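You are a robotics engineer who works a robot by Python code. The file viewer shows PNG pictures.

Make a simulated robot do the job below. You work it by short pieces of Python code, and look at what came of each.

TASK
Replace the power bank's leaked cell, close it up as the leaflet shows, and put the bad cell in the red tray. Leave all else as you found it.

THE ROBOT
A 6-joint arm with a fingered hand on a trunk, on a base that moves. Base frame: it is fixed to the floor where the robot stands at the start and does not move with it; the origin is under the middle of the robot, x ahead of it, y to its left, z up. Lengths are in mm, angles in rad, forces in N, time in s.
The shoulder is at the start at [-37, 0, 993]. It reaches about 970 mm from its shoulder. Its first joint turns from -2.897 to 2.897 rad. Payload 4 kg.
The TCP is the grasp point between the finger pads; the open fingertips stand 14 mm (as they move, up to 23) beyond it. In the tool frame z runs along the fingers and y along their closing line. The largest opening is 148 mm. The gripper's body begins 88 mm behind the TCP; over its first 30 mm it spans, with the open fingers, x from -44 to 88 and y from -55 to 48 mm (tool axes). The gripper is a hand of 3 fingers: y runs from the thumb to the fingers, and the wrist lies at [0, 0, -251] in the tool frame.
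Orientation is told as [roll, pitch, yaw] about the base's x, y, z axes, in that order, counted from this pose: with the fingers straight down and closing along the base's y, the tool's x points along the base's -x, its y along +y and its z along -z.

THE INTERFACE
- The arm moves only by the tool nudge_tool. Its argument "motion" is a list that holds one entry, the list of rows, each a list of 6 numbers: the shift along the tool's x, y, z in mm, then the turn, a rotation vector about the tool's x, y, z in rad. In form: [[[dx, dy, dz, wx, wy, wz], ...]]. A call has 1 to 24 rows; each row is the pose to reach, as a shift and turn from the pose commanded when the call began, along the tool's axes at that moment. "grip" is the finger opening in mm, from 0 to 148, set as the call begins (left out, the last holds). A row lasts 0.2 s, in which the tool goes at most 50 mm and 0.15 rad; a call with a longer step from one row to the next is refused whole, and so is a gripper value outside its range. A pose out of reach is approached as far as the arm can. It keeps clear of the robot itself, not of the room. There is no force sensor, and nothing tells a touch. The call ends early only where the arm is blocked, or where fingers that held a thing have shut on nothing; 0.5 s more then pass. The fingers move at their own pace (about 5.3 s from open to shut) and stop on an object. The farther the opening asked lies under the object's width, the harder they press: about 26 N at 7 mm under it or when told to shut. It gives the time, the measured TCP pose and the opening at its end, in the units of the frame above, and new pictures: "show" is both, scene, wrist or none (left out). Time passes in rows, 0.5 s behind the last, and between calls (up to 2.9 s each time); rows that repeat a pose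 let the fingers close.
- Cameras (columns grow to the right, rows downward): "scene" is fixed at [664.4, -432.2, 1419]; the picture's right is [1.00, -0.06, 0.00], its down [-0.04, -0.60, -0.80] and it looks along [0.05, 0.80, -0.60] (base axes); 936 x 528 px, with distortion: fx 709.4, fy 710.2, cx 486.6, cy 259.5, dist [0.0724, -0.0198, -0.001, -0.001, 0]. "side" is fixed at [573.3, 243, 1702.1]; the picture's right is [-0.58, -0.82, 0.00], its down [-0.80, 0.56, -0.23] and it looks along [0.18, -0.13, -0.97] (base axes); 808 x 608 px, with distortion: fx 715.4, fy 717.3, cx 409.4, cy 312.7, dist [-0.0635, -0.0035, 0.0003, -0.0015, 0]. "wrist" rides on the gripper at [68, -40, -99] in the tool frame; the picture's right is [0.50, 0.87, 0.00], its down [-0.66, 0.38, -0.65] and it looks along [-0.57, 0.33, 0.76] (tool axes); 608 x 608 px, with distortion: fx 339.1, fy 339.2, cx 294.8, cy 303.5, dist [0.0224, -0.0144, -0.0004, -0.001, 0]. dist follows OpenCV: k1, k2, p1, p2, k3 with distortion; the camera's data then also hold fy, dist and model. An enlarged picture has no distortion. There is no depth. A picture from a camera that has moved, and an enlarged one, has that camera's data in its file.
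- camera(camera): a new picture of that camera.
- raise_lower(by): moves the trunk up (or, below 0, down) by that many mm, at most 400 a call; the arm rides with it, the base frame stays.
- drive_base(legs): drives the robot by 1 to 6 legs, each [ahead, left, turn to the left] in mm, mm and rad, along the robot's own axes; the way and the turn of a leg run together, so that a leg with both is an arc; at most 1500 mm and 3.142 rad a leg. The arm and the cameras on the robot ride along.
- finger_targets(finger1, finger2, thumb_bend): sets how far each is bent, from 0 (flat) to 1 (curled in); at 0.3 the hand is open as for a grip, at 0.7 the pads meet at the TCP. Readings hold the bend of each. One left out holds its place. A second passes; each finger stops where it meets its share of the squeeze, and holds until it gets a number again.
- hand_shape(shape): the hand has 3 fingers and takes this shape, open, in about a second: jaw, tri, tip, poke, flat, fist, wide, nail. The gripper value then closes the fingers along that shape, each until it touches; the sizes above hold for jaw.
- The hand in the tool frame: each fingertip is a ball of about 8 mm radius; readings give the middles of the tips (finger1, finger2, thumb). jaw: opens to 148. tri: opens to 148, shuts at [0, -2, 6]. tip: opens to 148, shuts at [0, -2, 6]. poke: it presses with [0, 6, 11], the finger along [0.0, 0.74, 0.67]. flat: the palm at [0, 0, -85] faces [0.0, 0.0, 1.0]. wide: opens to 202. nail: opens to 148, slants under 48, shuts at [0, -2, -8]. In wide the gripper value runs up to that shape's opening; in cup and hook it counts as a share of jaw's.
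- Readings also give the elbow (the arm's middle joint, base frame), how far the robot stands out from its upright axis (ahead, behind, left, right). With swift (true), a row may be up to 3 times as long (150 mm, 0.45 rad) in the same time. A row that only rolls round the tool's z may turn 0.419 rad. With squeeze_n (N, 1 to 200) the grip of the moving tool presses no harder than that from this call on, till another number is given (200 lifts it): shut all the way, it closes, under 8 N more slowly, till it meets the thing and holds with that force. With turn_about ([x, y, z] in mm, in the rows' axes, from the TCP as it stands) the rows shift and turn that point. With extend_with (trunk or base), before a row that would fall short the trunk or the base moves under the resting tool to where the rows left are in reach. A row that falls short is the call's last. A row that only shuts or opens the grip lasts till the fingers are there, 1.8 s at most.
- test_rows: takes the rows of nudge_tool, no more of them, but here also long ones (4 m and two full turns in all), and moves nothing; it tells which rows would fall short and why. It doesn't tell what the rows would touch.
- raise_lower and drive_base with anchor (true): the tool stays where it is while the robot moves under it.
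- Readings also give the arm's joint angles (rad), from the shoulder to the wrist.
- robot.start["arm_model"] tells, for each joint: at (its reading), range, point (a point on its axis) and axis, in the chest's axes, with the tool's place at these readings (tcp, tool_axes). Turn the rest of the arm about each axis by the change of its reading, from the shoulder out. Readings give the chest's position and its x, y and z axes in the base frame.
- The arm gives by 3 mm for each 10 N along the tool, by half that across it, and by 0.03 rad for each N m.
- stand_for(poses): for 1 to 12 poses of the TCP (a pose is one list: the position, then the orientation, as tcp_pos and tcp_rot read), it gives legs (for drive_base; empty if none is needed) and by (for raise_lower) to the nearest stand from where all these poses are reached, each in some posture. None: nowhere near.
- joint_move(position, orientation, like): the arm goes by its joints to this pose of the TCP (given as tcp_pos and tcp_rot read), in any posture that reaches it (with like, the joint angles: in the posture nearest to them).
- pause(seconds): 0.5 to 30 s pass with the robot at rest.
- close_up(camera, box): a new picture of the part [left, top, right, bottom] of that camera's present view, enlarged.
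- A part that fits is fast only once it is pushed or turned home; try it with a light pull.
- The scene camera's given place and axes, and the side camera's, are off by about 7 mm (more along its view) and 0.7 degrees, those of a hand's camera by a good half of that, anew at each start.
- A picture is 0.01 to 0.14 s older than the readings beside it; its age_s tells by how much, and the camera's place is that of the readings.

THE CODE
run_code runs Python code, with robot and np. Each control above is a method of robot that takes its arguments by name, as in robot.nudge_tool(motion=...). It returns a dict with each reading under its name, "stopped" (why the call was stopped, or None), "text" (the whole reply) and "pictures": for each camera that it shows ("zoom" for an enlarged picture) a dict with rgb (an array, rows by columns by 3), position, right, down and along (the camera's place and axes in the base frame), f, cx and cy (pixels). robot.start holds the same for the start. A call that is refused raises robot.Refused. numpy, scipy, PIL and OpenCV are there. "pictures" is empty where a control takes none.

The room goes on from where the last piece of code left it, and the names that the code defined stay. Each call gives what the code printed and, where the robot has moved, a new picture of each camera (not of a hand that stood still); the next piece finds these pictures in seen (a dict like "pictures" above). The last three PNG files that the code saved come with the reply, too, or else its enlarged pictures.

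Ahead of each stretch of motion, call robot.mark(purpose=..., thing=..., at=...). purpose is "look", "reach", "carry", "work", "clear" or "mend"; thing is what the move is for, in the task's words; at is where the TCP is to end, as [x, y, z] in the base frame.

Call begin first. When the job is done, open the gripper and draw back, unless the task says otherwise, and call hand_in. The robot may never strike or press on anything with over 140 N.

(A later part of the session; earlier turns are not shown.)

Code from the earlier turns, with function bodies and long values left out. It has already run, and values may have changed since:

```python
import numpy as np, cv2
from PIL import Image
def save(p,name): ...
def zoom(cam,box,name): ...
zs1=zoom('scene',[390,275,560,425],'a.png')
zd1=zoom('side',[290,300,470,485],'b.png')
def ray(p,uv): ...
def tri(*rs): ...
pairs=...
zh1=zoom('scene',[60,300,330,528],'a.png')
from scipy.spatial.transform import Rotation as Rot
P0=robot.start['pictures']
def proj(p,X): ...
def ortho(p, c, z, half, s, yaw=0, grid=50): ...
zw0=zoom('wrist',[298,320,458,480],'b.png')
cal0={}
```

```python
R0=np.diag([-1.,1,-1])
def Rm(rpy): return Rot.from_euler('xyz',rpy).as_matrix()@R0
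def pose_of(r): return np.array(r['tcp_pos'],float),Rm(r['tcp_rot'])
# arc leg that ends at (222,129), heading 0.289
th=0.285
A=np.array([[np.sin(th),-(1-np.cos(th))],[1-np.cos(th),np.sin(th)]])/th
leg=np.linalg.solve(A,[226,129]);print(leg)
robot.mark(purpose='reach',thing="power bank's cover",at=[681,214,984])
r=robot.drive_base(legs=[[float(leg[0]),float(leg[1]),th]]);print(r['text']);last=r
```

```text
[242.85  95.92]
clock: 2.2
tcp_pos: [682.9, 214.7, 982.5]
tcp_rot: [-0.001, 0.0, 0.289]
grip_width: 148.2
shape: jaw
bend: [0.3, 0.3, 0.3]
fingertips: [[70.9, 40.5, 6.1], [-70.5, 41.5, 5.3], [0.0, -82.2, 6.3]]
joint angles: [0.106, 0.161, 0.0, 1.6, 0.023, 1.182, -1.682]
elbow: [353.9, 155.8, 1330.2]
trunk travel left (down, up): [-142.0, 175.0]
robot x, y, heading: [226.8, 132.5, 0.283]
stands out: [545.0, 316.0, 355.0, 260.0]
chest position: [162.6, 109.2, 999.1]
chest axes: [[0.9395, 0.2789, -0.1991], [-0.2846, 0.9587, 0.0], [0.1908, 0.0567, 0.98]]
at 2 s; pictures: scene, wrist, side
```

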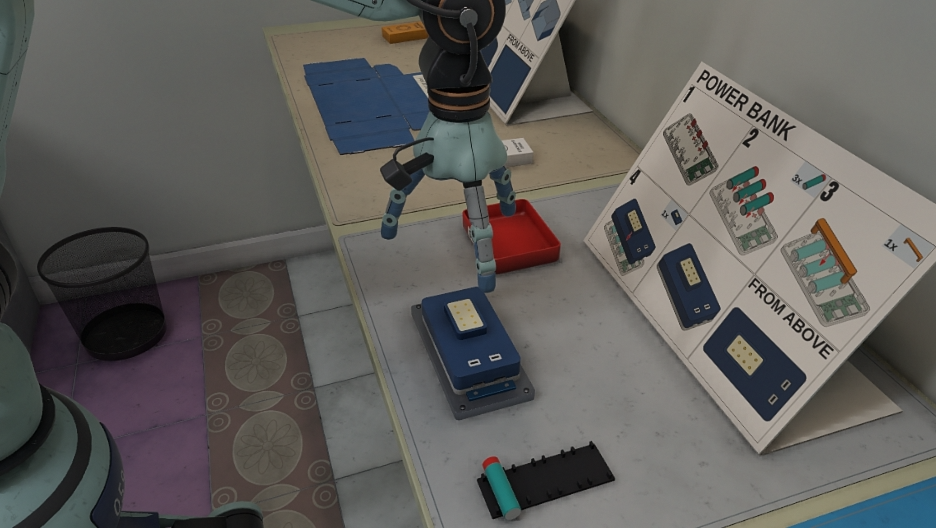

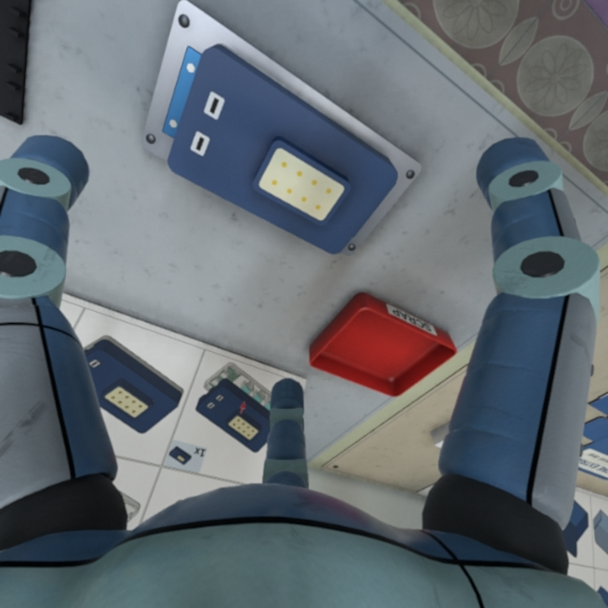

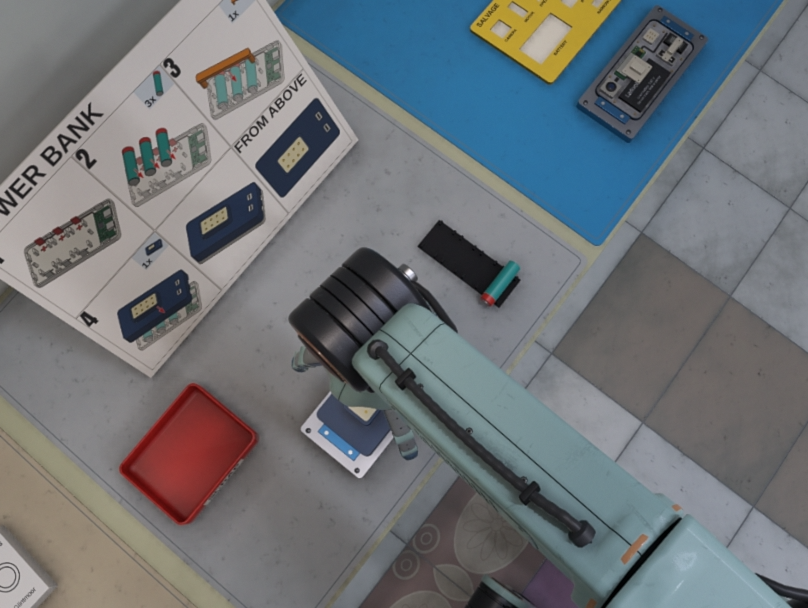

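```python
r1=r
cal1={}
cal1['w']=zoom('wrist',[135,0,435,280],'a.png')
cal1['s']=zoom('scene',[360,165,540,300],'b.png')
cal1['d']=zoom('side',[280,335,440,475],'c.png')
with np.printoptions(precision=5):
    print({k:(v if k!='rgb' else v.shape) for k,v in cal1['w'].items()})
print(robot.camera(camera='wrist')['text'])
```

```text
{'position': array([ 628.3,  157.2, 1083.2]), 'right': array([-0.7248,  0.6889,  0.0001]), 'down': array([0.5212, 0.5482, 0.654 ]), 'along': array([ 0.4505,  0.4741, -0.7565]), 'f': 689.8, 'cx': 323.3, 'cy': 633.7, 'age_s': 0.042, 'rgb': (608, 608, 3)}
taken
at 2 s; pictures: a.png, b.png, c.png
```

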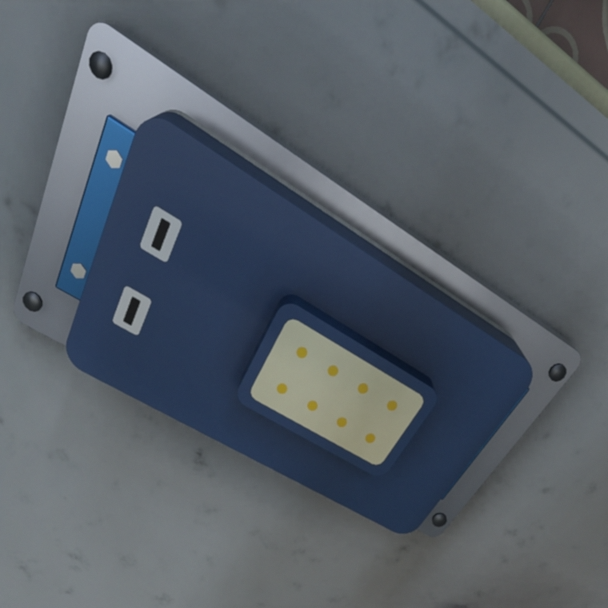

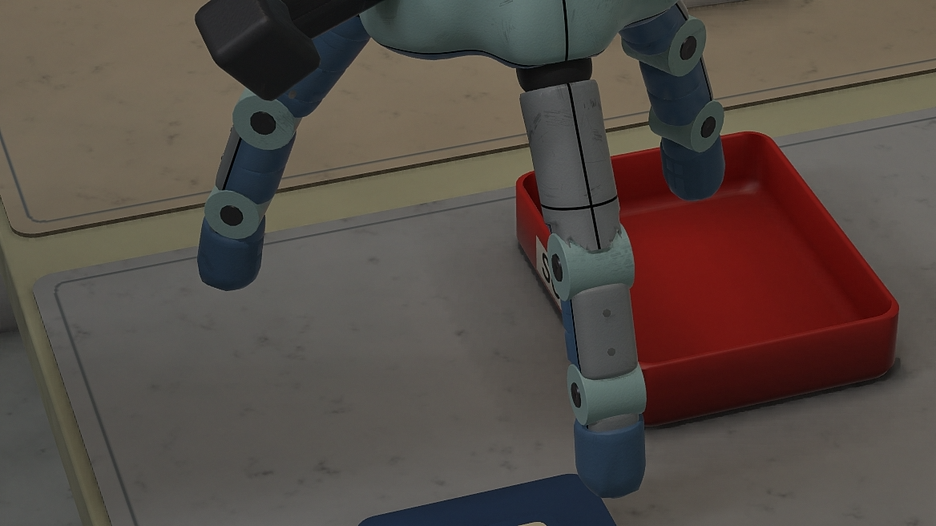

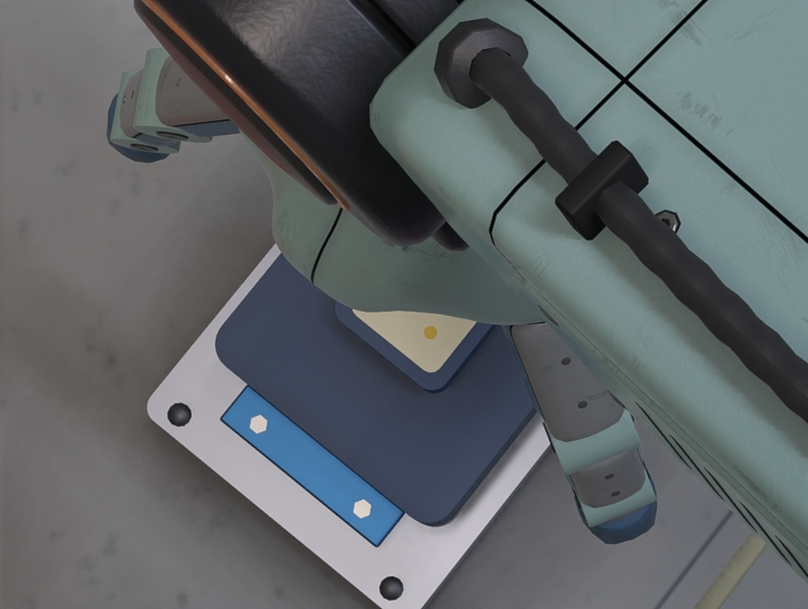

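```python
from scipy.optimize import least_squares
a_=np.arcsin(0.654)
c30,s30=np.cos(np.pi/6),0.5
WR=np.array([[s30,c30,0],[-np.cos(a_)*c30,np.cos(a_)*s30,-np.sin(a_)],[-np.sin(a_)*c30,np.sin(a_)*s30,np.cos(a_)]]).T
Wp=np.array([68.4,-39.5,-99.2])
def camR(p):
    M=np.stack([p['right'],p['down'],p['along']],1);u,s,vt=np.linalg.svd(M);return u@vt
def toolpose(p):
    R=camR(p)@WR.T; return p['position']-R@Wp,R
def camname(p):
    for c in('scene','side'):
        if np.linalg.norm(p['position']-P0[c]['position'])<1: return c
    return 'wrist'
TP=[toolpose(zw0),toolpose(cal1['w'])]
S_obs=[] # (pic,poseidx,name,uv)
for k,(a,b) in pairs.items(): S_obs+=[(zs1,None,k,a),(zd1,None,k,b)]
S_obs+=[(zd1,None,'s_fr',(167,428))]
for k,uv in dict(s_nl=(71,189),s_fl=(567,264),usbL=(155,320),usbR=(131,361),hexL=(90,239),hexR=(59,300),d1L=(302,378),d1R=(286,399),d4L=(399,390),d4R=(381,410)).items(): S_obs.append((zw0,0,k,uv))
for k,uv in dict(s_nl=(101,65),s_fl=(557,372),s_nr=(32,301),s_fr=(439,519),usbL=(161,234),usbR=(132,310.5),hexL=(113.5,159),hexR=(78,271),d1L=(302,352),d1R=(282,388),d4L=(392,405),d4R=(370,438)).items(): S_obs.append((cal1['w'],1,k,uv))
H_obs=[] # (pic,poseidx,finger,joint,uv)
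def addH(p,i,f,mid,dis,g='o'):
    if mid:H_obs.append((p,i,f,g+'m',mid))
    if dis:H_obs.append((p,i,f,g+'d',dis))
addH(cal0['scene_f2'],0,1,(382,192),(501,322));addH(cal0['side_f2'],0,1,(398,351),(227,345));addH(cal0['side_f1'],0,0,(363,304),(275,400))
addH(cal0['wrist_f1'],0,0,(367,486),(303,198));addH(cal0['wrist_th'],0,2,(66,485),(132,189))
addH(zh1,0,2,(359,379),(373,482));addH(zh1,0,0,None,(231,213))
addH(cal1['s'],1,0,(262.5,123),(231.5,215));addH(cal1['s'],1,1,(688,47),(708,127));addH(cal1['s'],1,2,(557,267),(576,395))
addH(cal1['d'],1,1,(173,135),(145,148))
FA=np.radians([30,150,270])
CI={'scene':0,'side':1,'wrist':2}
def corr(p,x,dp=None):
    c=CI[camname(p)];R=camR(p);v=x[6*c:6*c+6]
    pos=p['position']+R@v[:3];R=R@Rot.from_rotvec(v[3:]/1000).as_matrix()
    if dp is not None and c==2: pos=pos+dp[:3]; R=Rot.from_rotvec(dp[3:]/1000).as_matrix()@R
    q=dict(p);q.update(position=pos,right=R[:,0],down=R[:,1],along=R[:,2]);return q
def BA(sp=0.3,sr=0.7,verbose=True):
    global CX,SP,HP
    names=sorted({o[2] for o in S_obs}); hn=sorted({o[3] for o in H_obs})
    X0=[tri(*[ray(o[0],o[3]) for o in S_obs if o[2]==n])[0] for n in names]
    H0=[[72,-40,9] if n[-1]=='m' else [80,-13,8] for n in hn]
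    x0=np.r_[np.zeros(18+6*len(TP)),np.ravel(X0),np.ravel(H0)]
    i1=18+6*len(TP);i2=i1+3*len(names)
    def res(x,raw=False):
        DP=x[18:i1].reshape(-1,6);X=dict(zip(names,x[i1:i2].reshape(-1,3)));H=dict(zip(hn,x[i2:].reshape(-1,3)))
        out=[];rr=[]
        for p,i,n,uv in S_obs:
            q=corr(p,x,None if i is None else DP[i]);e=proj(q,X[n])-uv;mm=np.linalg.norm(X[n]-q['position'])/q['f']
            out.append(e/np.hypot(0.6,(0.4 if n[:2]=='s_' else 0.1)/mm));rr.append((camname(p),i,n,e*mm))
        for p,i,f,n,uv in H_obs:
            q=corr(p,x,DP[i]);t,R=TP[i];c0=t+R@Wp;R=Rot.from_rotvec(DP[i][3:]/1000).as_matrix()@R;t=c0+DP[i][:3]-R@Wp
            er=np.array([np.cos(FA[f]),np.sin(FA[f]),0]);et=np.array([-er[1],er[0],0])
            c=t+R@(H[n][0]*er+[0,0,H[n][1]]);s=np.sign((q['position']-c)@(R@et));Xh=c+s*H[n][2]*(R@et)
            e=proj(q,Xh)-uv;mm=np.linalg.norm(Xh-q['position'])/q['f']
            out.append(e/np.hypot(0.6,0.2/mm));rr.append((camname(p),i,(f,n),e*mm))
        if raw:return rr
        out.append(x[:18]/np.array([5,5,8,8,8,8]*2+[3,3,4,5,5,5]));out.append((DP/np.array([sp]*3+[sr]*3)).ravel())
        return np.concatenate(out)
    s=least_squares(res,x0);x=s.x;CX=x[:18].copy()
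    sd=np.sqrt(np.diag(np.linalg.inv(s.jac.T@s.jac)))
    SP=dict(zip(names,x[i1:i2].reshape(-1,3)));HP=dict(zip(hn,x[i2:].reshape(-1,3)))
    print('cost',2*s.cost,len(s.fun)-len(x));print(CX.reshape(3,6));print(x[18:i1].reshape(-1,6))
    for n,d in zip(names,sd[i1:i2].reshape(-1,3)):print(n,SP[n],d)
    print(HP)
    for t in res(x,True):
        if np.linalg.norm(t[3])>0.5:print(t)
BA()
print([ (t,Rot.from_matrix(R@R0).as_euler('xyz')*1000) for t,R in TP])
```

```text
cost 65.20214527011217 90
[[ 3.38 -4.53  2.68  6.19  6.24 -5.5 ]
 [-3.8  -0.08  0.49  2.91 -6.38  3.83]
 [ 2.62 -1.24  0.41 -2.03  7.96  0.76]]
[[ 0.03 -0.03  0.   -0.36  0.23 -0.09]
 [-0.05  0.01 -0.01  0.38 -0.17  0.01]]
d1L [684.46 212.52 848.4 ] [0.39 0.42 2.86]
d1R [697.75 216.49 848.59] [0.4  0.43 2.86]
d4L [674.16 246.95 848.49] [0.4  0.45 2.86]
d4R [687.68 250.95 848.43] [0.41 0.46 2.86]
hexL [694.65 135.53 812.82] [0.41 0.4  2.86]
hexR [731.06 146.27 812.82] [0.45 0.42 2.86]
s_fl [626.16 296.5  809.18] [0.46 0.62 2.92]
s_fr [701.18 318.74 808.37] [0.62 0.75 3.2 ]
s_nl [678.82 118.31 808.75] [0.44 0.43 2.88]
s_nr [753.53 140.27 808.99] [0.54 0.49 2.91]
usbL [693.8  159.22 837.65] [0.39 0.39 2.85]
usbR [718.72 166.54 837.78] [0.42 0.4  2.85]
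{'od': array([78.08, -9.32,  8.19]), 'om': array([ 66.27, -41.18,   8.86])}
('wrist', 0, (2, 'om'), array([-0.61, -0.  ]))
('wrist', 0, (2, 'od'), array([0.65, 0.23]))
[(array([462.49, -46.15, 984.15]), array([ 0.65,  1.13, -0.16])), (array([682.7 , 214.47, 984.  ]), array([  0.11,   0.04, 287.17]))]
at 2 s; pictures: none, as the robot has not moved
```

```python
def C(p): return corr(p,CX)
def drawtips(p,tp,tips,rad=8):
    q=C(p);im=p['rgb'].copy();t,R=tp
    for f in tips:
        X=t+R@np.array(f);d=X-q['position'];d/=np.linalg.norm(d);e1=np.cross(d,q['down']);e1/=np.linalg.norm(e1);e2=np.cross(d,e1)
        a=np.linspace(0,2*np.pi,60)[:,None];uv=proj(q,X+rad*(np.cos(a)*e1+np.sin(a)*e2))
        cv2.polylines(im,[np.round(uv*16).astype(np.int32)],True,(255,255,0),1,cv2.LINE_AA,4)
    return im
def sv(im,n,g=1.0): Image.fromarray((255*(im/255.)**g).astype(np.uint8)).save(n)
sv(drawtips(cal1['s'],TP[1],r1['fingertips']),'a.png',0.7)
sv(drawtips(cal0['scene_f2'],TP[0],r1['fingertips']),'b.png',0.7)
sv(drawtips(P0['wrist'],TP[0],r1['fingertips']),'c.png',0.7)
```

```text
at 2 s; pictures: a.png, b.png, c.png
```

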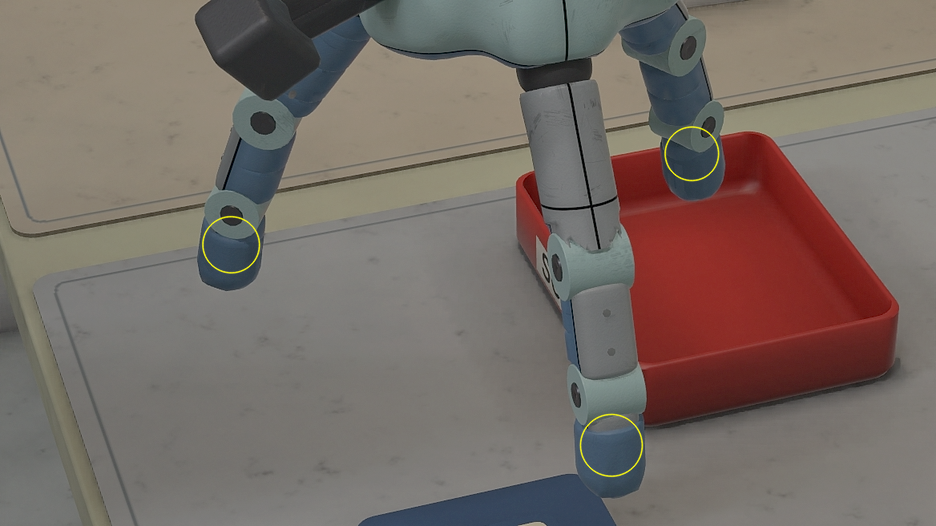

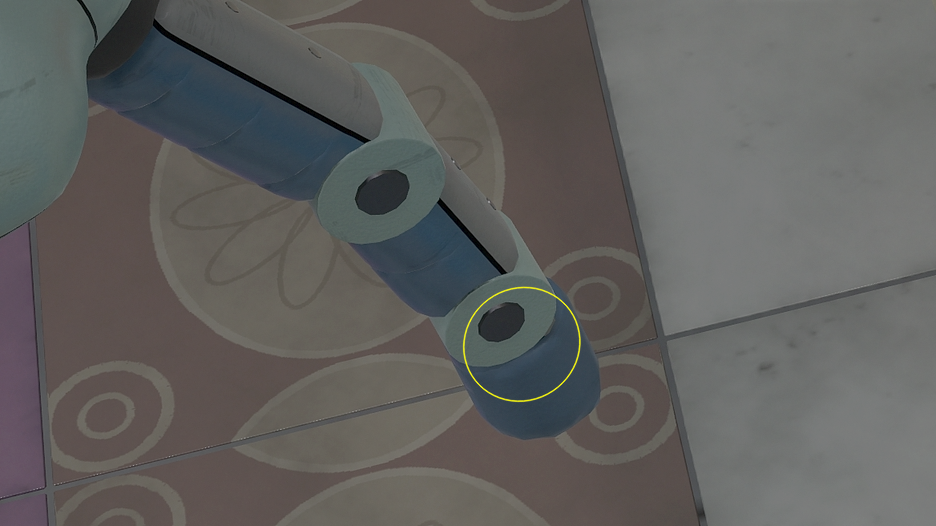

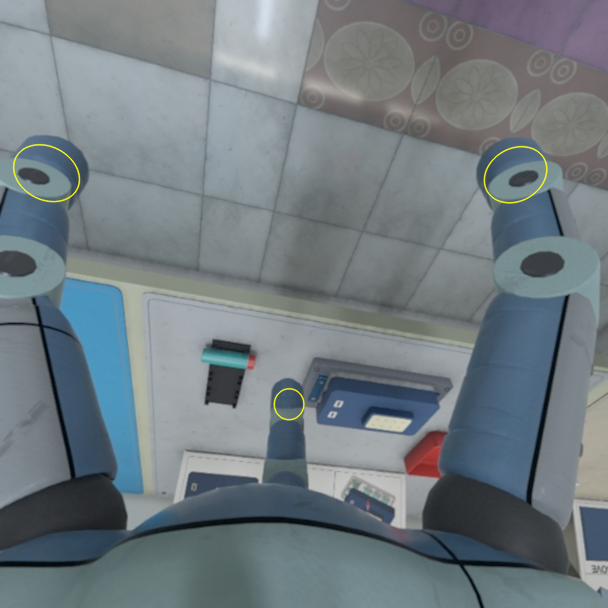

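```python
YB=0.2863;CB=np.array([689.9,218.5])
eu=np.array([np.cos(YB),np.sin(YB),0]);ev=np.array([-np.sin(YB),np.cos(YB),0]);ez=np.array([0,0,1.])
def B(u,v,z): return np.array([CB[0],CB[1],0])+u*eu+v*ev+z*ez
def toB(X): d=np.asarray(X)-B(0,0,0); return np.array([d@eu,d@ev,d@ez])
def Ry(y): return Rm([0,0,y])
cmd=[TP[1][0].copy(),TP[1][1].copy()]
def rows_for(ps):
    t0,Rc=cmd
    return [[float(v) for v in np.r_[Rc.T@(t-t0),Rot.from_matrix(Rc.T@R).as_rotvec()]] for t,R in ps]
def path(pts,R1=None,step=35,rstep=0.14,n=None,rnd=25,turn=(0,1),start=None):
    # rounded polyline through pts, eased in time; the turn runs over the share 'turn' of the way
    t0,Rc=start or cmd; R1=Rc if R1 is None else R1
    P=[t0]+[np.asarray(p,float) for p in pts];Q=[P[0]]
    for a,b,c in zip(P,P[1:],P[2:]):
        d=min(rnd,np.linalg.norm(b-a)/2,np.linalg.norm(c-b)/2);p=b+(a-b)/np.linalg.norm(a-b)*d;q=b+(c-b)/np.linalg.norm(c-b)*d
        Q+=[(1-s)**2*p+2*s*(1-s)*b+s*s*q for s in np.linspace(0,1,12)]
    Q=np.array(Q+[P[-1]]);L=np.r_[0,np.cumsum(np.linalg.norm(np.diff(Q,axis=0),axis=1))]
    rv=Rot.from_matrix(Rc.T@R1).as_rotvec()
    def mk(n):
        w=np.minimum(np.minimum(np.arange(n)+1,n-np.arange(n))/min(3,max(1,n/3)),1);s=np.cumsum(w)/w.sum()
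        T=np.stack([np.interp(s*L[-1],L,Q[:,k]) for k in range(3)],1);f=np.clip((s-turn[0])/(turn[1]-turn[0]),0,1)
        return T,f
    if n is None:
        for n in range(1,60):
            T,f=mk(n)
            if np.linalg.norm(np.diff(np.vstack([t0,T]),axis=0),axis=1).max()<=step and np.diff(np.r_[0,f]).max()*np.linalg.norm(rv)<=rstep:break
    T,f=mk(n)
    return [(t,Rc@Rot.from_rotvec(rv*k).as_matrix()) for t,k in zip(T,f)]
def state(r=None):
    global meas,wp
    wp=robot.camera(camera='wrist')['pictures']['wrist'];meas=toolpose(wp)
    e=Rot.from_matrix(meas[1]@cmd[1].T).as_rotvec()
    print('cmd',toB(cmd[0]),'meas',toB(meas[0]),'diff',toB(meas[0])-toB(cmd[0]),'roterr(u,v,z) mrad',np.array([e@eu,e@ev,e[2]])*1000,'rpy',Rot.from_matrix(meas[1]@R0).as_euler('xyz')*1000)
    if r: print({k:r[k] for k in('stopped','clock','grip_width','bend','fingertips','joint angles')},'tcp',toB(r['tcp_pos']))
def go(ps,**kw):
    global last
    assert len(ps)<=24,len(ps)
    r=robot.nudge_tool(motion=[rows_for(ps)],**kw);last=r
    cmd[0],cmd[1]=ps[-1][0].copy(),ps[-1][1].copy()
    if r['stopped']:print(r['text'])
    state(r);return r
def mark(p,t,at): robot.mark(purpose=p,thing=t,at=[round(float(v),1) for v in at])
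RA=Ry(YB-np.pi/2)
ps=path([B(16.7,0,875)],RA);print(len(ps))
print(robot.test_rows(motion=[rows_for([ps[-1],(B(16.7,0,842),RA),(B(140,0,900),RA),(B(140,0,820),RA),(B(130,205,880),RA),(B(130,205,820),RA),(B(-30,-210,820),RA)])])['text'])
mark('reach',"power bank's cover",B(16.7,0,842))
r=go(ps)
cal2={}
cal2['w']=zoom('wrist',[100,80,510,490],'a.png')
cal2['s']=zoom('scene',[385,235,565,370],'b.png')
```

```text
14
every row is in reach
fingertips at the last pose, as now bent (base frame): [[740.0, 88.0, 814.0], [780.0, -48.0, 814.0], [642.0, -15.0, 814.0]]
cmd [ 16.7  -0.  875. ] meas [ 17.83  -0.94 874.79] diff [ 1.13 -0.94 -0.21] roterr(u,v,z) mrad [ 0.37 -0.36  4.35] rpy [    0.36     0.37 -1280.15]
{'stopped': None, 'clock': 5.4, 'grip_width': 148.2, 'bend': [0.3, 0.3, 0.3], 'fingertips': [[70.9, 40.5, 6.1], [-70.5, 41.5, 5.3], [0.0, -82.2, 6.3]], 'joint angles': [0.094, 0.333, 0.0, 1.66, 0.023, 0.948, -0.106]} tcp [ 17.35  -0.21 873.8 ]
at 5 s; pictures: scene, wrist, side, a.png, b.png
```

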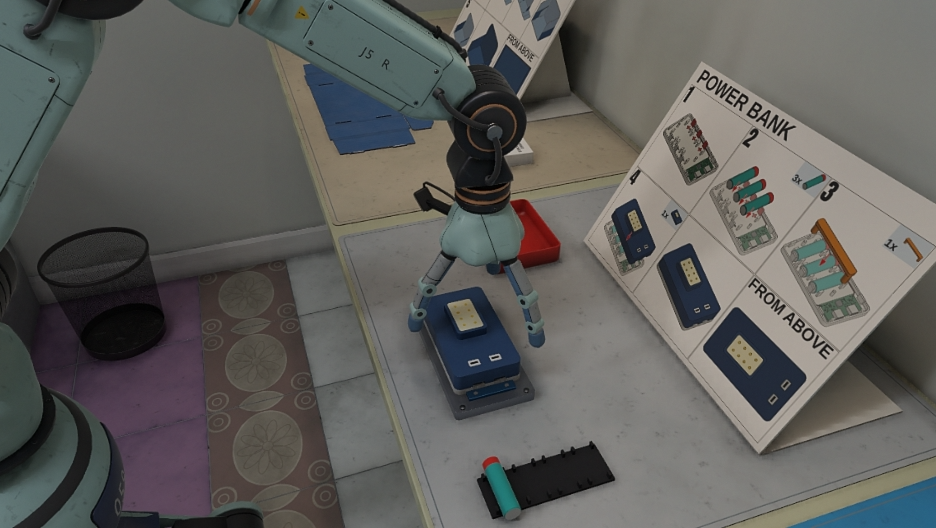

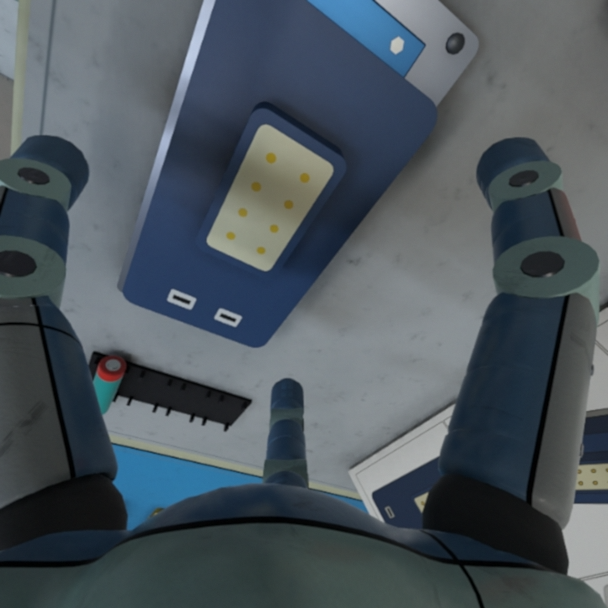

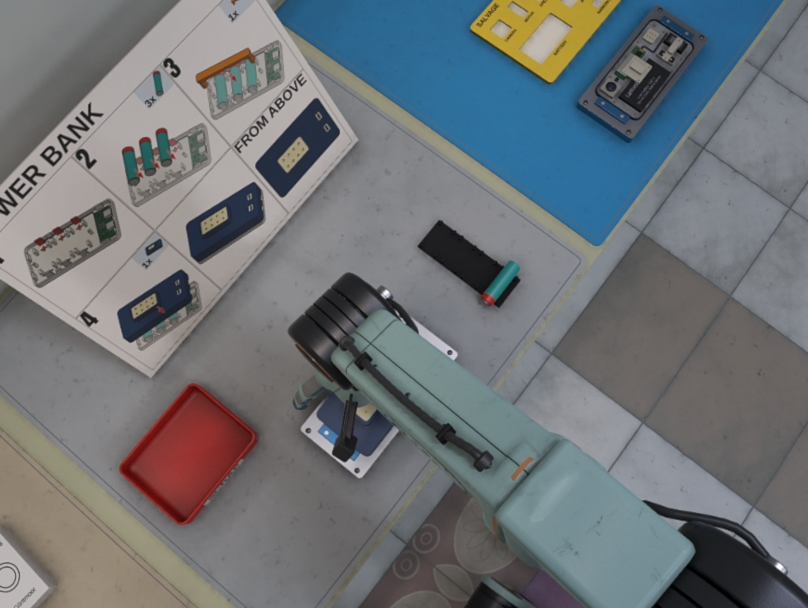

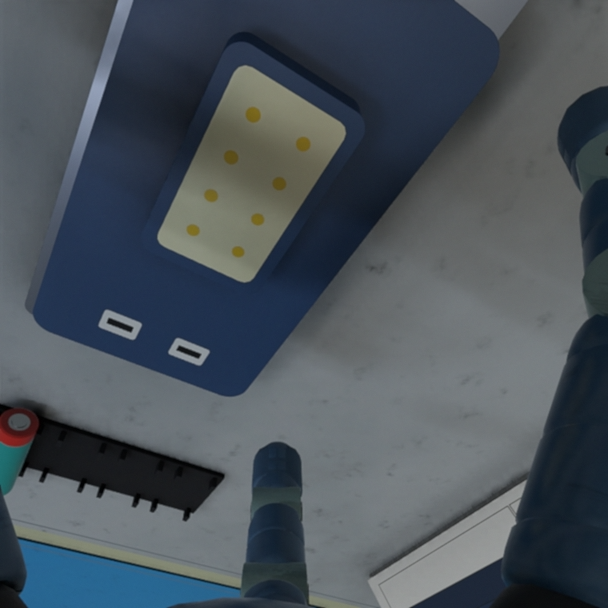

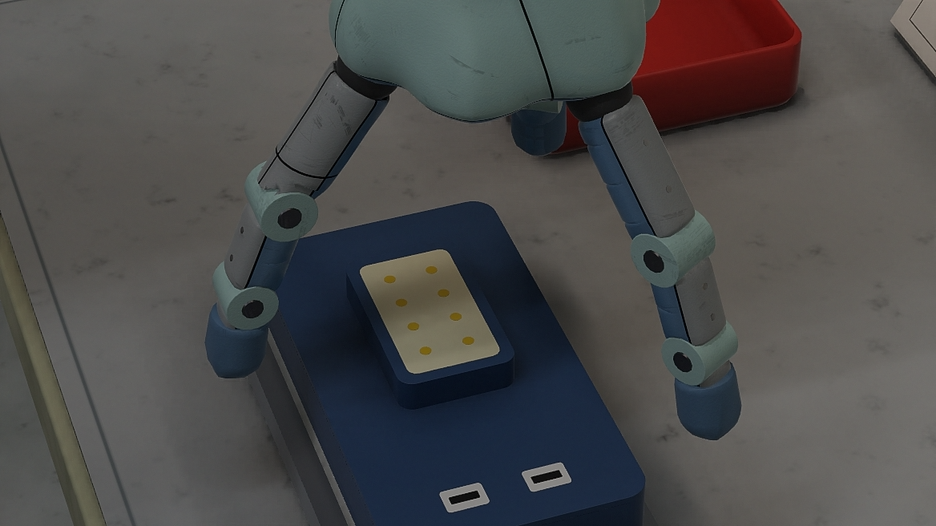

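```python
TP.append(toolpose(cal2['w']))
for k,uv in dict(usbL=(120,324.5),usbR=(189,352),d1L=(193,230),d1R=(238,252),d4L=(253,114.5),d4R=(303,144)).items(): S_obs.append((cal2['w'],2,k,uv))
S_obs.append((wp,2,'s_fr',(455,43.5)));S_obs.append((wp,2,'hexFR',(397.5,45.5)));S_obs.append((zd1,None,'hexFR',(227.5,436)))
addH(cal2['s'],2,2,(289,218),(252.5,309));addH(cal2['s'],2,1,(653,261),(682,362))
BA()
for k in SP:print(k,toB(SP[k]))
sv(ortho(C(zs1),CB,837.7,(60,110),4.5,YB,10),'a.png',0.6)
sv(ortho(C(zd1),CB,837.7,(60,110),4.5,YB,10),'b.png',0.8)
z=zoom('scene',[430,345,550,420],'c.png');sv(z['rgb'],'c.png',0.55);zc=z
```

```text
cost 80.16975797668675 113
[[ 3.47 -5.18  1.99  4.71  6.81 -5.96]
 [-4.69  0.78  0.41  4.56 -5.31  4.16]
 [ 2.82 -1.45  0.53 -1.81  6.58  0.4 ]]
[[ 0.11 -0.19 -0.04 -0.48  0.05 -0.32]
 [ 0.36 -0.11 -0.13  0.04 -0.34 -0.  ]
 [-0.49  0.27  0.15  0.2   0.16 -0.41]]
d1L [684.97 212.17 847.73] [0.26 0.27 2.81]
d1R [698.32 216.14 847.92] [0.27 0.27 2.82]
d4L [674.69 246.63 847.78] [0.27 0.28 2.82]
d4R [688.19 250.6  847.73] [0.27 0.28 2.82]
hexFR [685.61 301.01 813.05] [0.67 0.47 4.3 ]
hexL [695.2  135.06 812.21] [0.29 0.28 2.82]
hexR [731.66 145.78 812.22] [0.31 0.3  2.82]
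s_fl [626.73 296.2  808.34] [0.36 0.48 2.87]
s_fr [701.72 318.35 807.55] [0.5  0.51 3.13]
s_nl [679.35 117.82 808.15] [0.34 0.33 2.84]
s_nr [754.15 139.75 808.44] [0.42 0.38 2.88]
usbL [694.36 158.82 837.01] [0.27 0.26 2.81]
usbR [719.34 166.15 837.13] [0.28 0.27 2.82]
{'od': array([78.18, -8.95,  8.2 ]), 'om': array([ 66.34, -40.89,   8.9 ])}
('wrist', 0, (2, 'om'), array([-0.67, -0.03]))
('wrist', 0, (2, 'od'), array([0.67, 0.23]))
d1L [ -6.52  -4.68 847.73]
d1R [  7.41  -4.64 847.92]
d4L [ -6.65  31.28 847.78]
d4R [  7.43  31.28 847.73]
hexFR [ 19.19  80.36 813.05]
hexL [-18.48 -81.55 812.21]
hexR [ 19.53 -81.55 812.22]
s_fl [-38.66  92.38 808.34]
s_fr [ 39.54  92.45 807.55]
s_nl [-38.56 -93.6  808.15]
s_nr [ 39.4  -93.69 808.44]
usbL [-12.57 -58.51 837.01]
usbR [ 13.46 -58.53 837.13]
at 5 s; pictures: a.png, b.png, c.png
```

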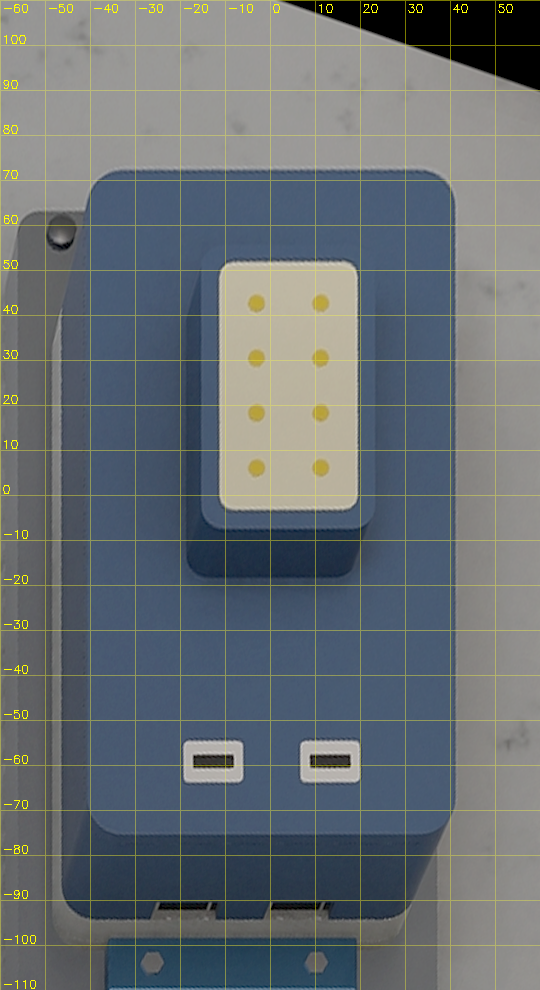

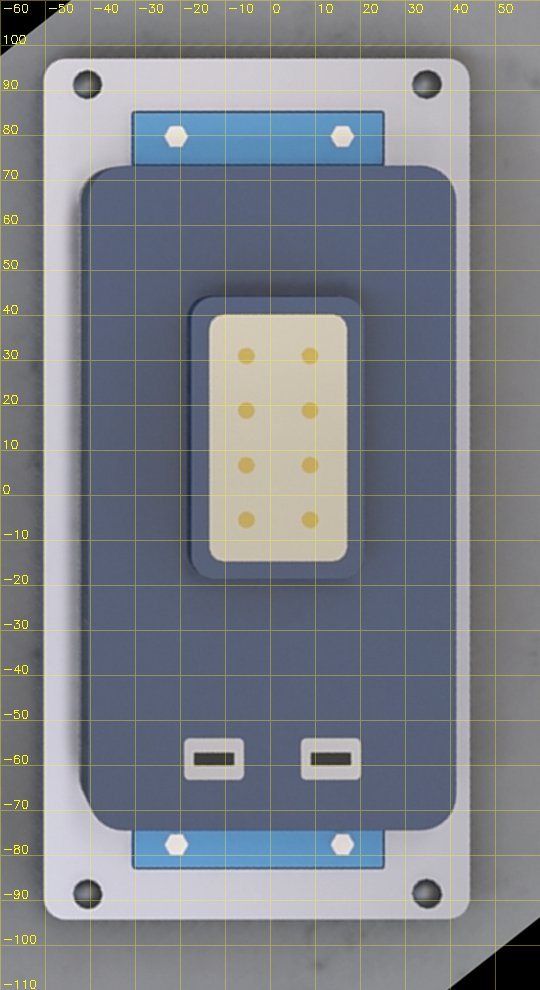

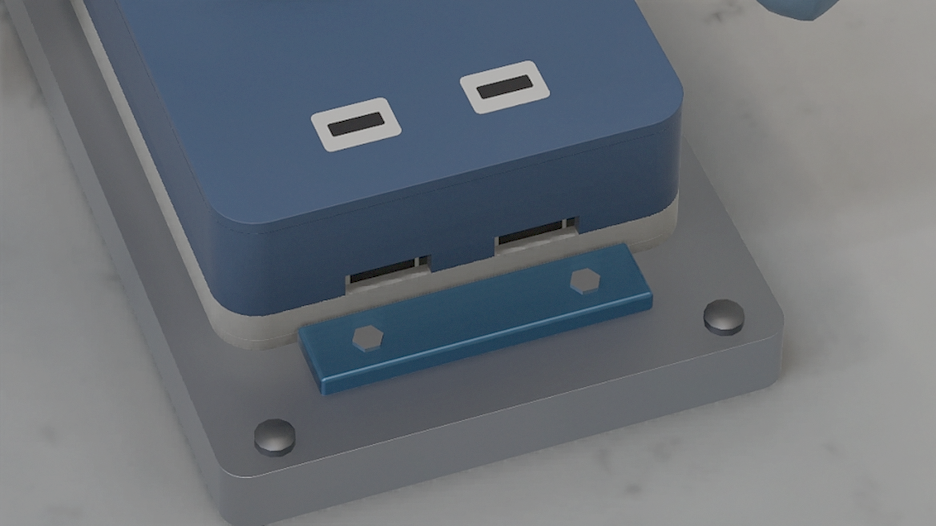

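```python
CB=B(0.45,-0.6,0)[:2]
def rebase(k=1.0,rot=True):
    cmd[0]=cmd[0]+k*(meas[0]-cmd[0])
    if rot: cmd[1]=Rot.from_rotvec(k*Rot.from_matrix(meas[1]@cmd[1].T).as_rotvec()).as_matrix()@cmd[1]
rebase(0.7)
mark('reach',"power bank's cover",B(16.5,0,842))
ps=path([B(16.5,0,842)],RA,step=14)
r=go(ps)
r=go([ps[-1]],grip=104)
z=zoom('scene',[385,265,565,410],'a.png');sv(drawtips(z,meas,r['fingertips']),'a.png',0.6)
```

```text
cmd [ 16.5   0.  842. ] meas [ 15.72   0.5  842.65] diff [-0.78  0.5   0.65] roterr(u,v,z) mrad [-0.07 -1.16 -5.1 ] rpy [    1.16    -0.06 -1289.59]
{'stopped': None, 'clock': 6.4, 'grip_width': 148.2, 'bend': [0.3, 0.3, 0.3], 'fingertips': [[70.9, 40.5, 6.1], [-70.5, 41.5, 5.3], [0.0, -82.2, 6.3]], 'joint angles': [0.091, 0.379, 0.0, 1.695, 0.023, 0.869, -0.098]} tcp [ 14.83  -0.25 840.3 ]
cmd [ 16.5   0.  842. ] meas [ 17.62   0.98 843.4 ] diff [1.12 0.98 1.4 ] roterr(u,v,z) mrad [ 1.   -1.61 -2.02] rpy [    1.61     1.   -1286.51]
{'stopped': None, 'clock': 7.9, 'grip_width': 85.3, 'bend': [0.51, 0.5, 0.42], 'fingertips': [[33.6, 27.7, 6.7], [-34.2, 28.9, 4.6], [-0.7, -63.3, 5.7]], 'joint angles': [0.091, 0.38, 0.0, 1.691, 0.023, 0.871, -0.098]} tcp [ 17.56   1.24 841.1 ]
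at 8 s; pictures: scene, wrist, side, a.png
```

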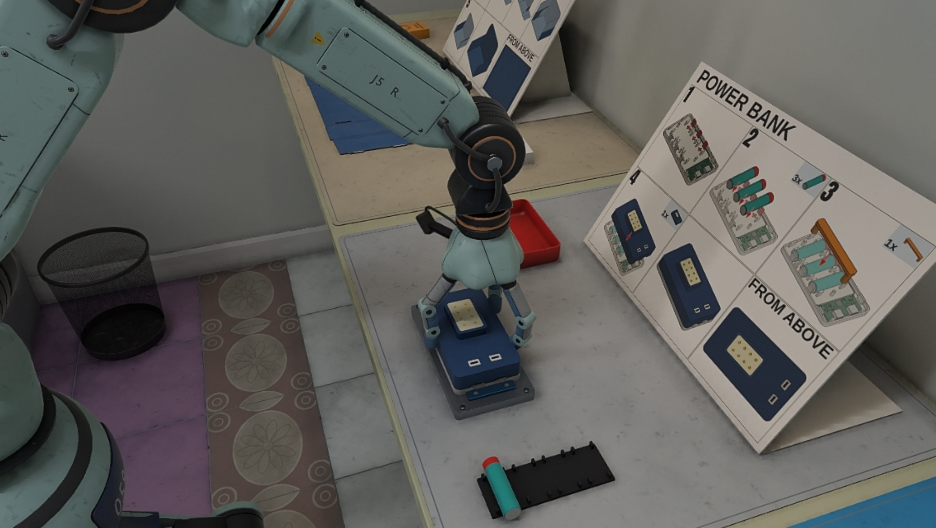

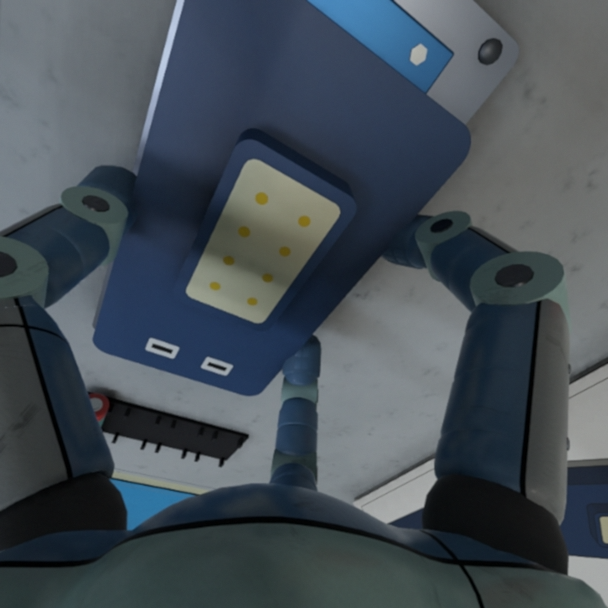

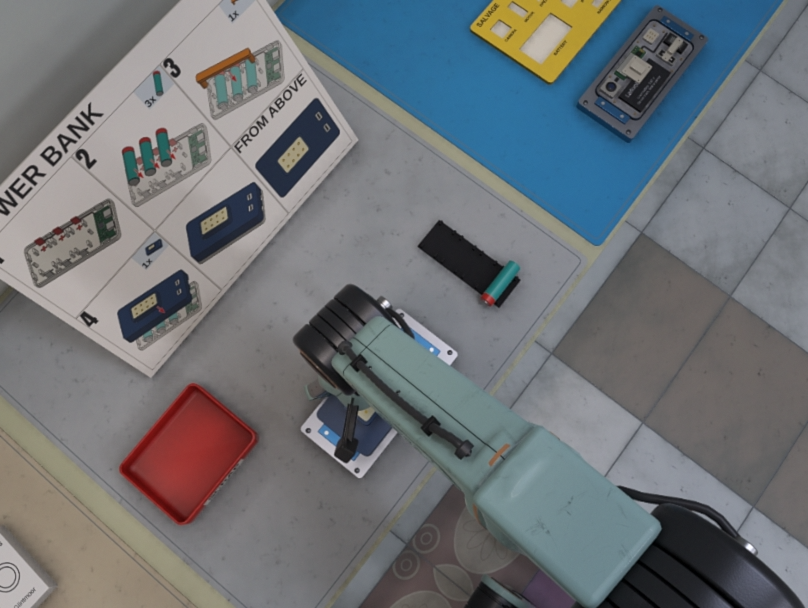

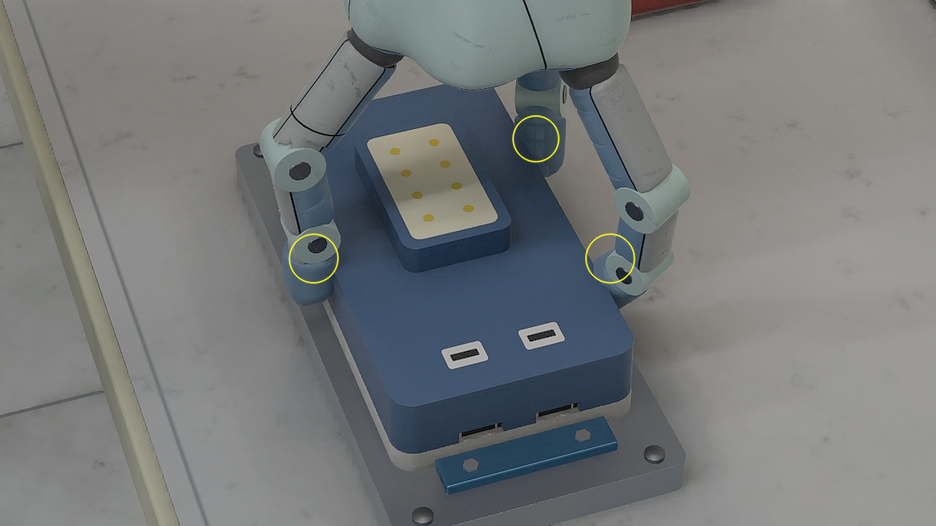

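```python
zg=z
zw_g=zoom('wrist',[50,100,480,420],'b.png');sv(drawtips(zw_g,meas,r['fingertips']),'b.png',0.6)
z=zoom('scene',[490,300,560,360],'c.png');sv(z['rgb'],'c.png',0.55)
def toT(X,tp=None):
    t,R=tp or meas; return R.T@(np.asarray(X)-t)
for n,a,b in [('th_d',(317,244),(95,203)),('f1_d',(565,95),(441,226))]:
    X,e=tri(ray(C(zg),a),ray(C(wp),b));print(n,toT(X),toB(X),e)
def onplane(p,uv,n,d):
    o,w=ray(C(p),uv);return o+w*(d-o@n)/(w@n)
print(toT(onplane(zg,(317,244),ev,meas[0]@ev-8.9)),toT(onplane(zg,(300,171),ev,meas[0]@ev-9.2)))
grip_cover_pose=(meas[0].copy(),meas[1].copy())
```

```text
th_d [  0.93 -64.31   0.4 ] [-46.69   2.03 842.9 ] [np.float64(2.8682887797850927), np.float64(2.8682887797853907)]
f1_d [47.86 40.08  5.97] [ 57.81  48.77 837.53] [np.float64(5.213503810574657), np.float64(5.213503810574752)]
[ -9.02 -63.91  -7.96] [ -9.3  -68.34 -40.81]
at 8 s; pictures: b.png, c.png
```

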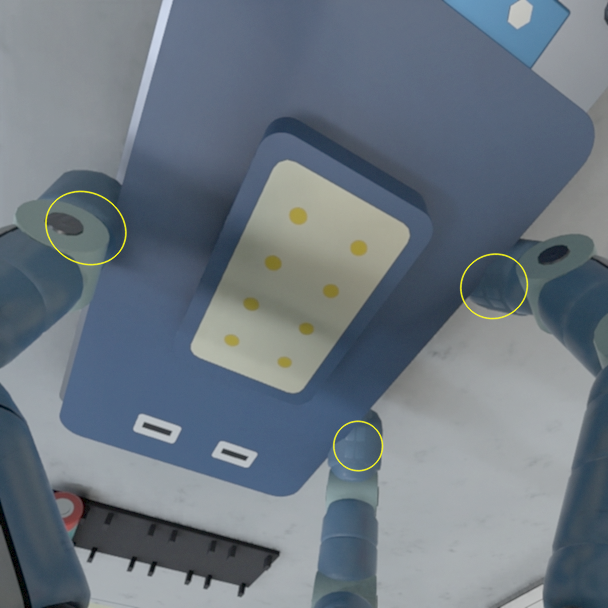

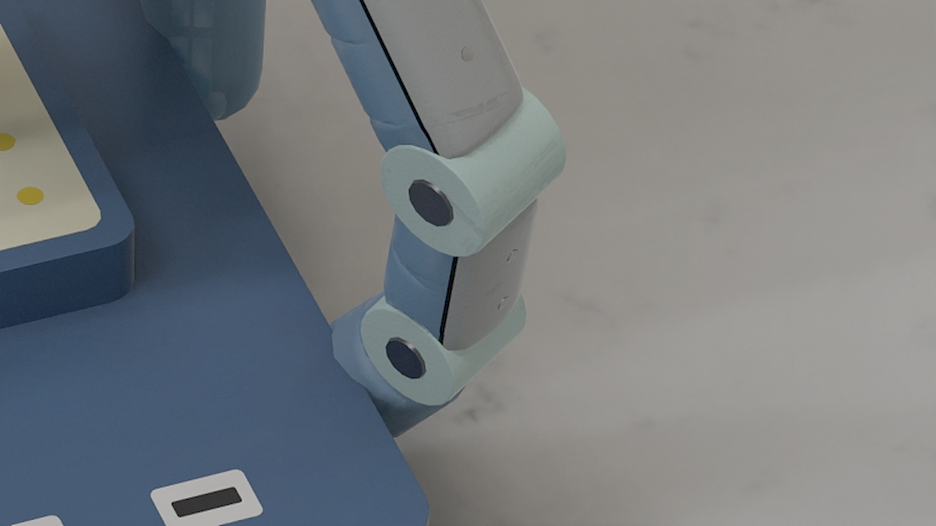

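```python
mark('work',"power bank's cover",B(16.5,0,856))
ps=[(B(16.5,0,842+d),RA) for d in (2.5,5.5,8.5,11.5,14)]
r=go(ps)
z=zoom('scene',[385,265,565,410],'a.png');sv(z['rgb'],'a.png',0.6)
```

```text
cmd [ 16.5   0.  856. ] meas [ 16.43   0.55 856.06] diff [-0.07  0.55  0.06] roterr(u,v,z) mrad [-0.61 -0.44 -4.79] rpy [    0.44    -0.61 -1289.28]
{'stopped': None, 'clock': 9.5, 'grip_width': 97.9, 'bend': [0.44, 0.44, 0.43], 'fingertips': [[48.9, 27.8, 5.7], [-48.6, 29.4, 5.6], [0.2, -60.3, 5.9]], 'joint angles': [0.091, 0.36, 0.0, 1.679, 0.023, 0.906, -0.096]} tcp [ 15.61   0.25 855.2 ]
at 10 s; pictures: scene, wrist, side, a.png
```

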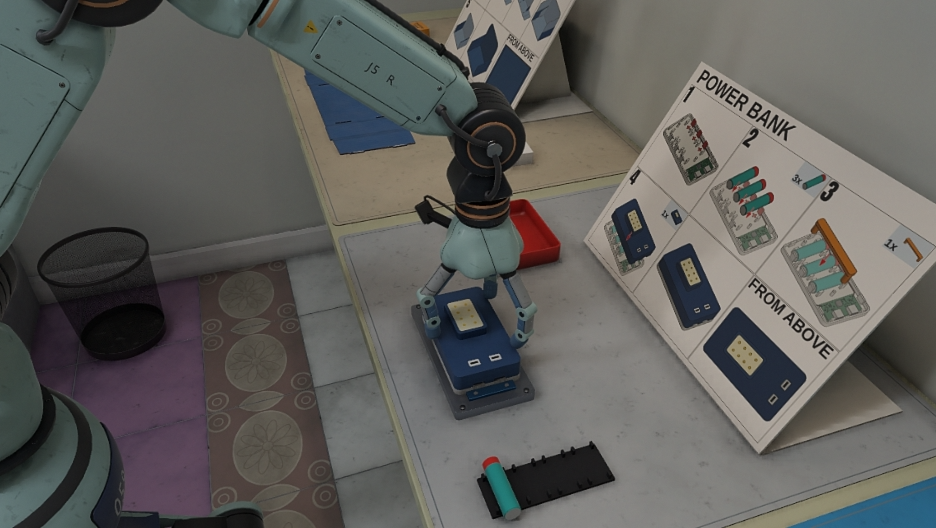

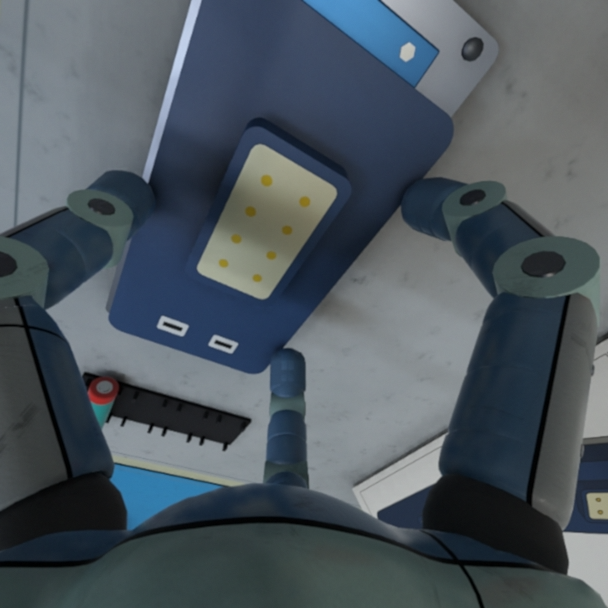

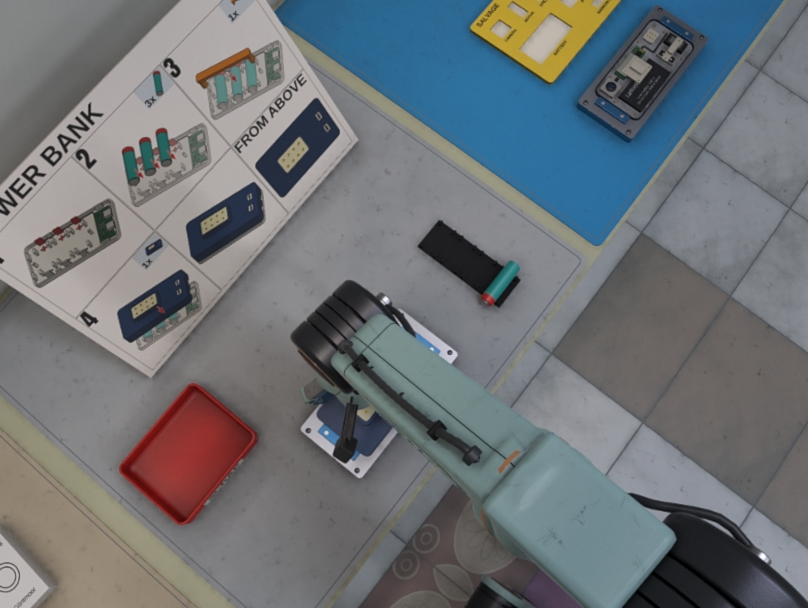

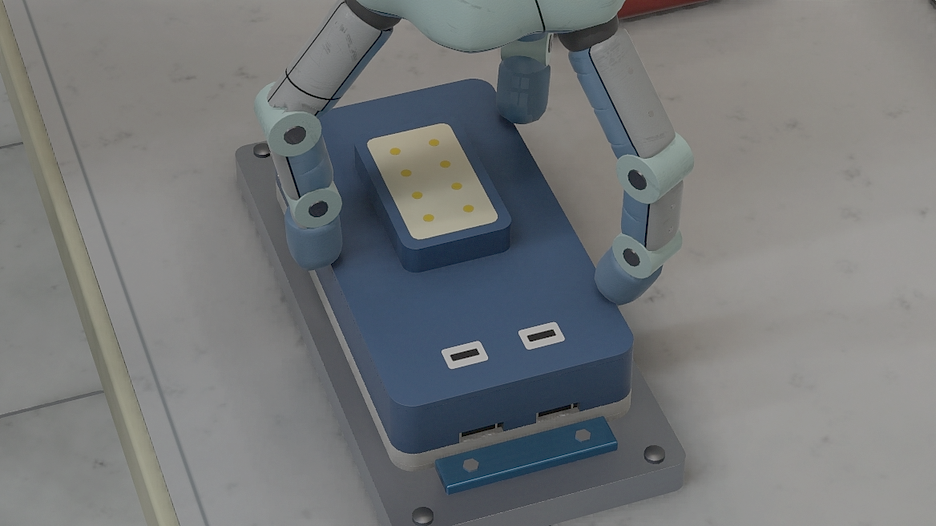

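```python
RB=Ry(YB-np.pi)
mark('mend',"power bank's cover",B(0,25,838))
p1=[(B(16.5,0,858),RA),(B(16,1,863),RA)]
p2=path([B(8,12,870),B(0,25,864)],RB,start=p1[-1],rnd=10)
p3=path([B(0,25,838)],RB,start=p2[-1],step=10)
print(len(p1+p2+p3))
r=go(p1+p2+p3,grip=120)
z=zoom('scene',[385,265,565,410],'a.png');sv(drawtips(z,meas,r['fingertips']),'a.png',0.6)
```

```text
19
cmd [ -0.  25. 838.] meas [  0.32  25.76 838.4 ] diff [0.32 0.76 0.4 ] roterr(u,v,z) mrad [-2.45  3.03  0.28] rpy [    2.45    -3.03 -2855.01]
{'stopped': None, 'clock': 13.7, 'grip_width': 118.8, 'bend': [0.38, 0.38, 0.38], 'fingertips': [[59.2, 34.1, 5.8], [-58.0, 34.3, 6.1], [-0.2, -68.1, 7.0]], 'joint angles': [0.042, 0.347, 0.0, 1.763, 0.009, 0.834, 1.527]} tcp [ -0.29  25.57 838.1 ]
at 14 s; pictures: scene, wrist, side, a.png
```

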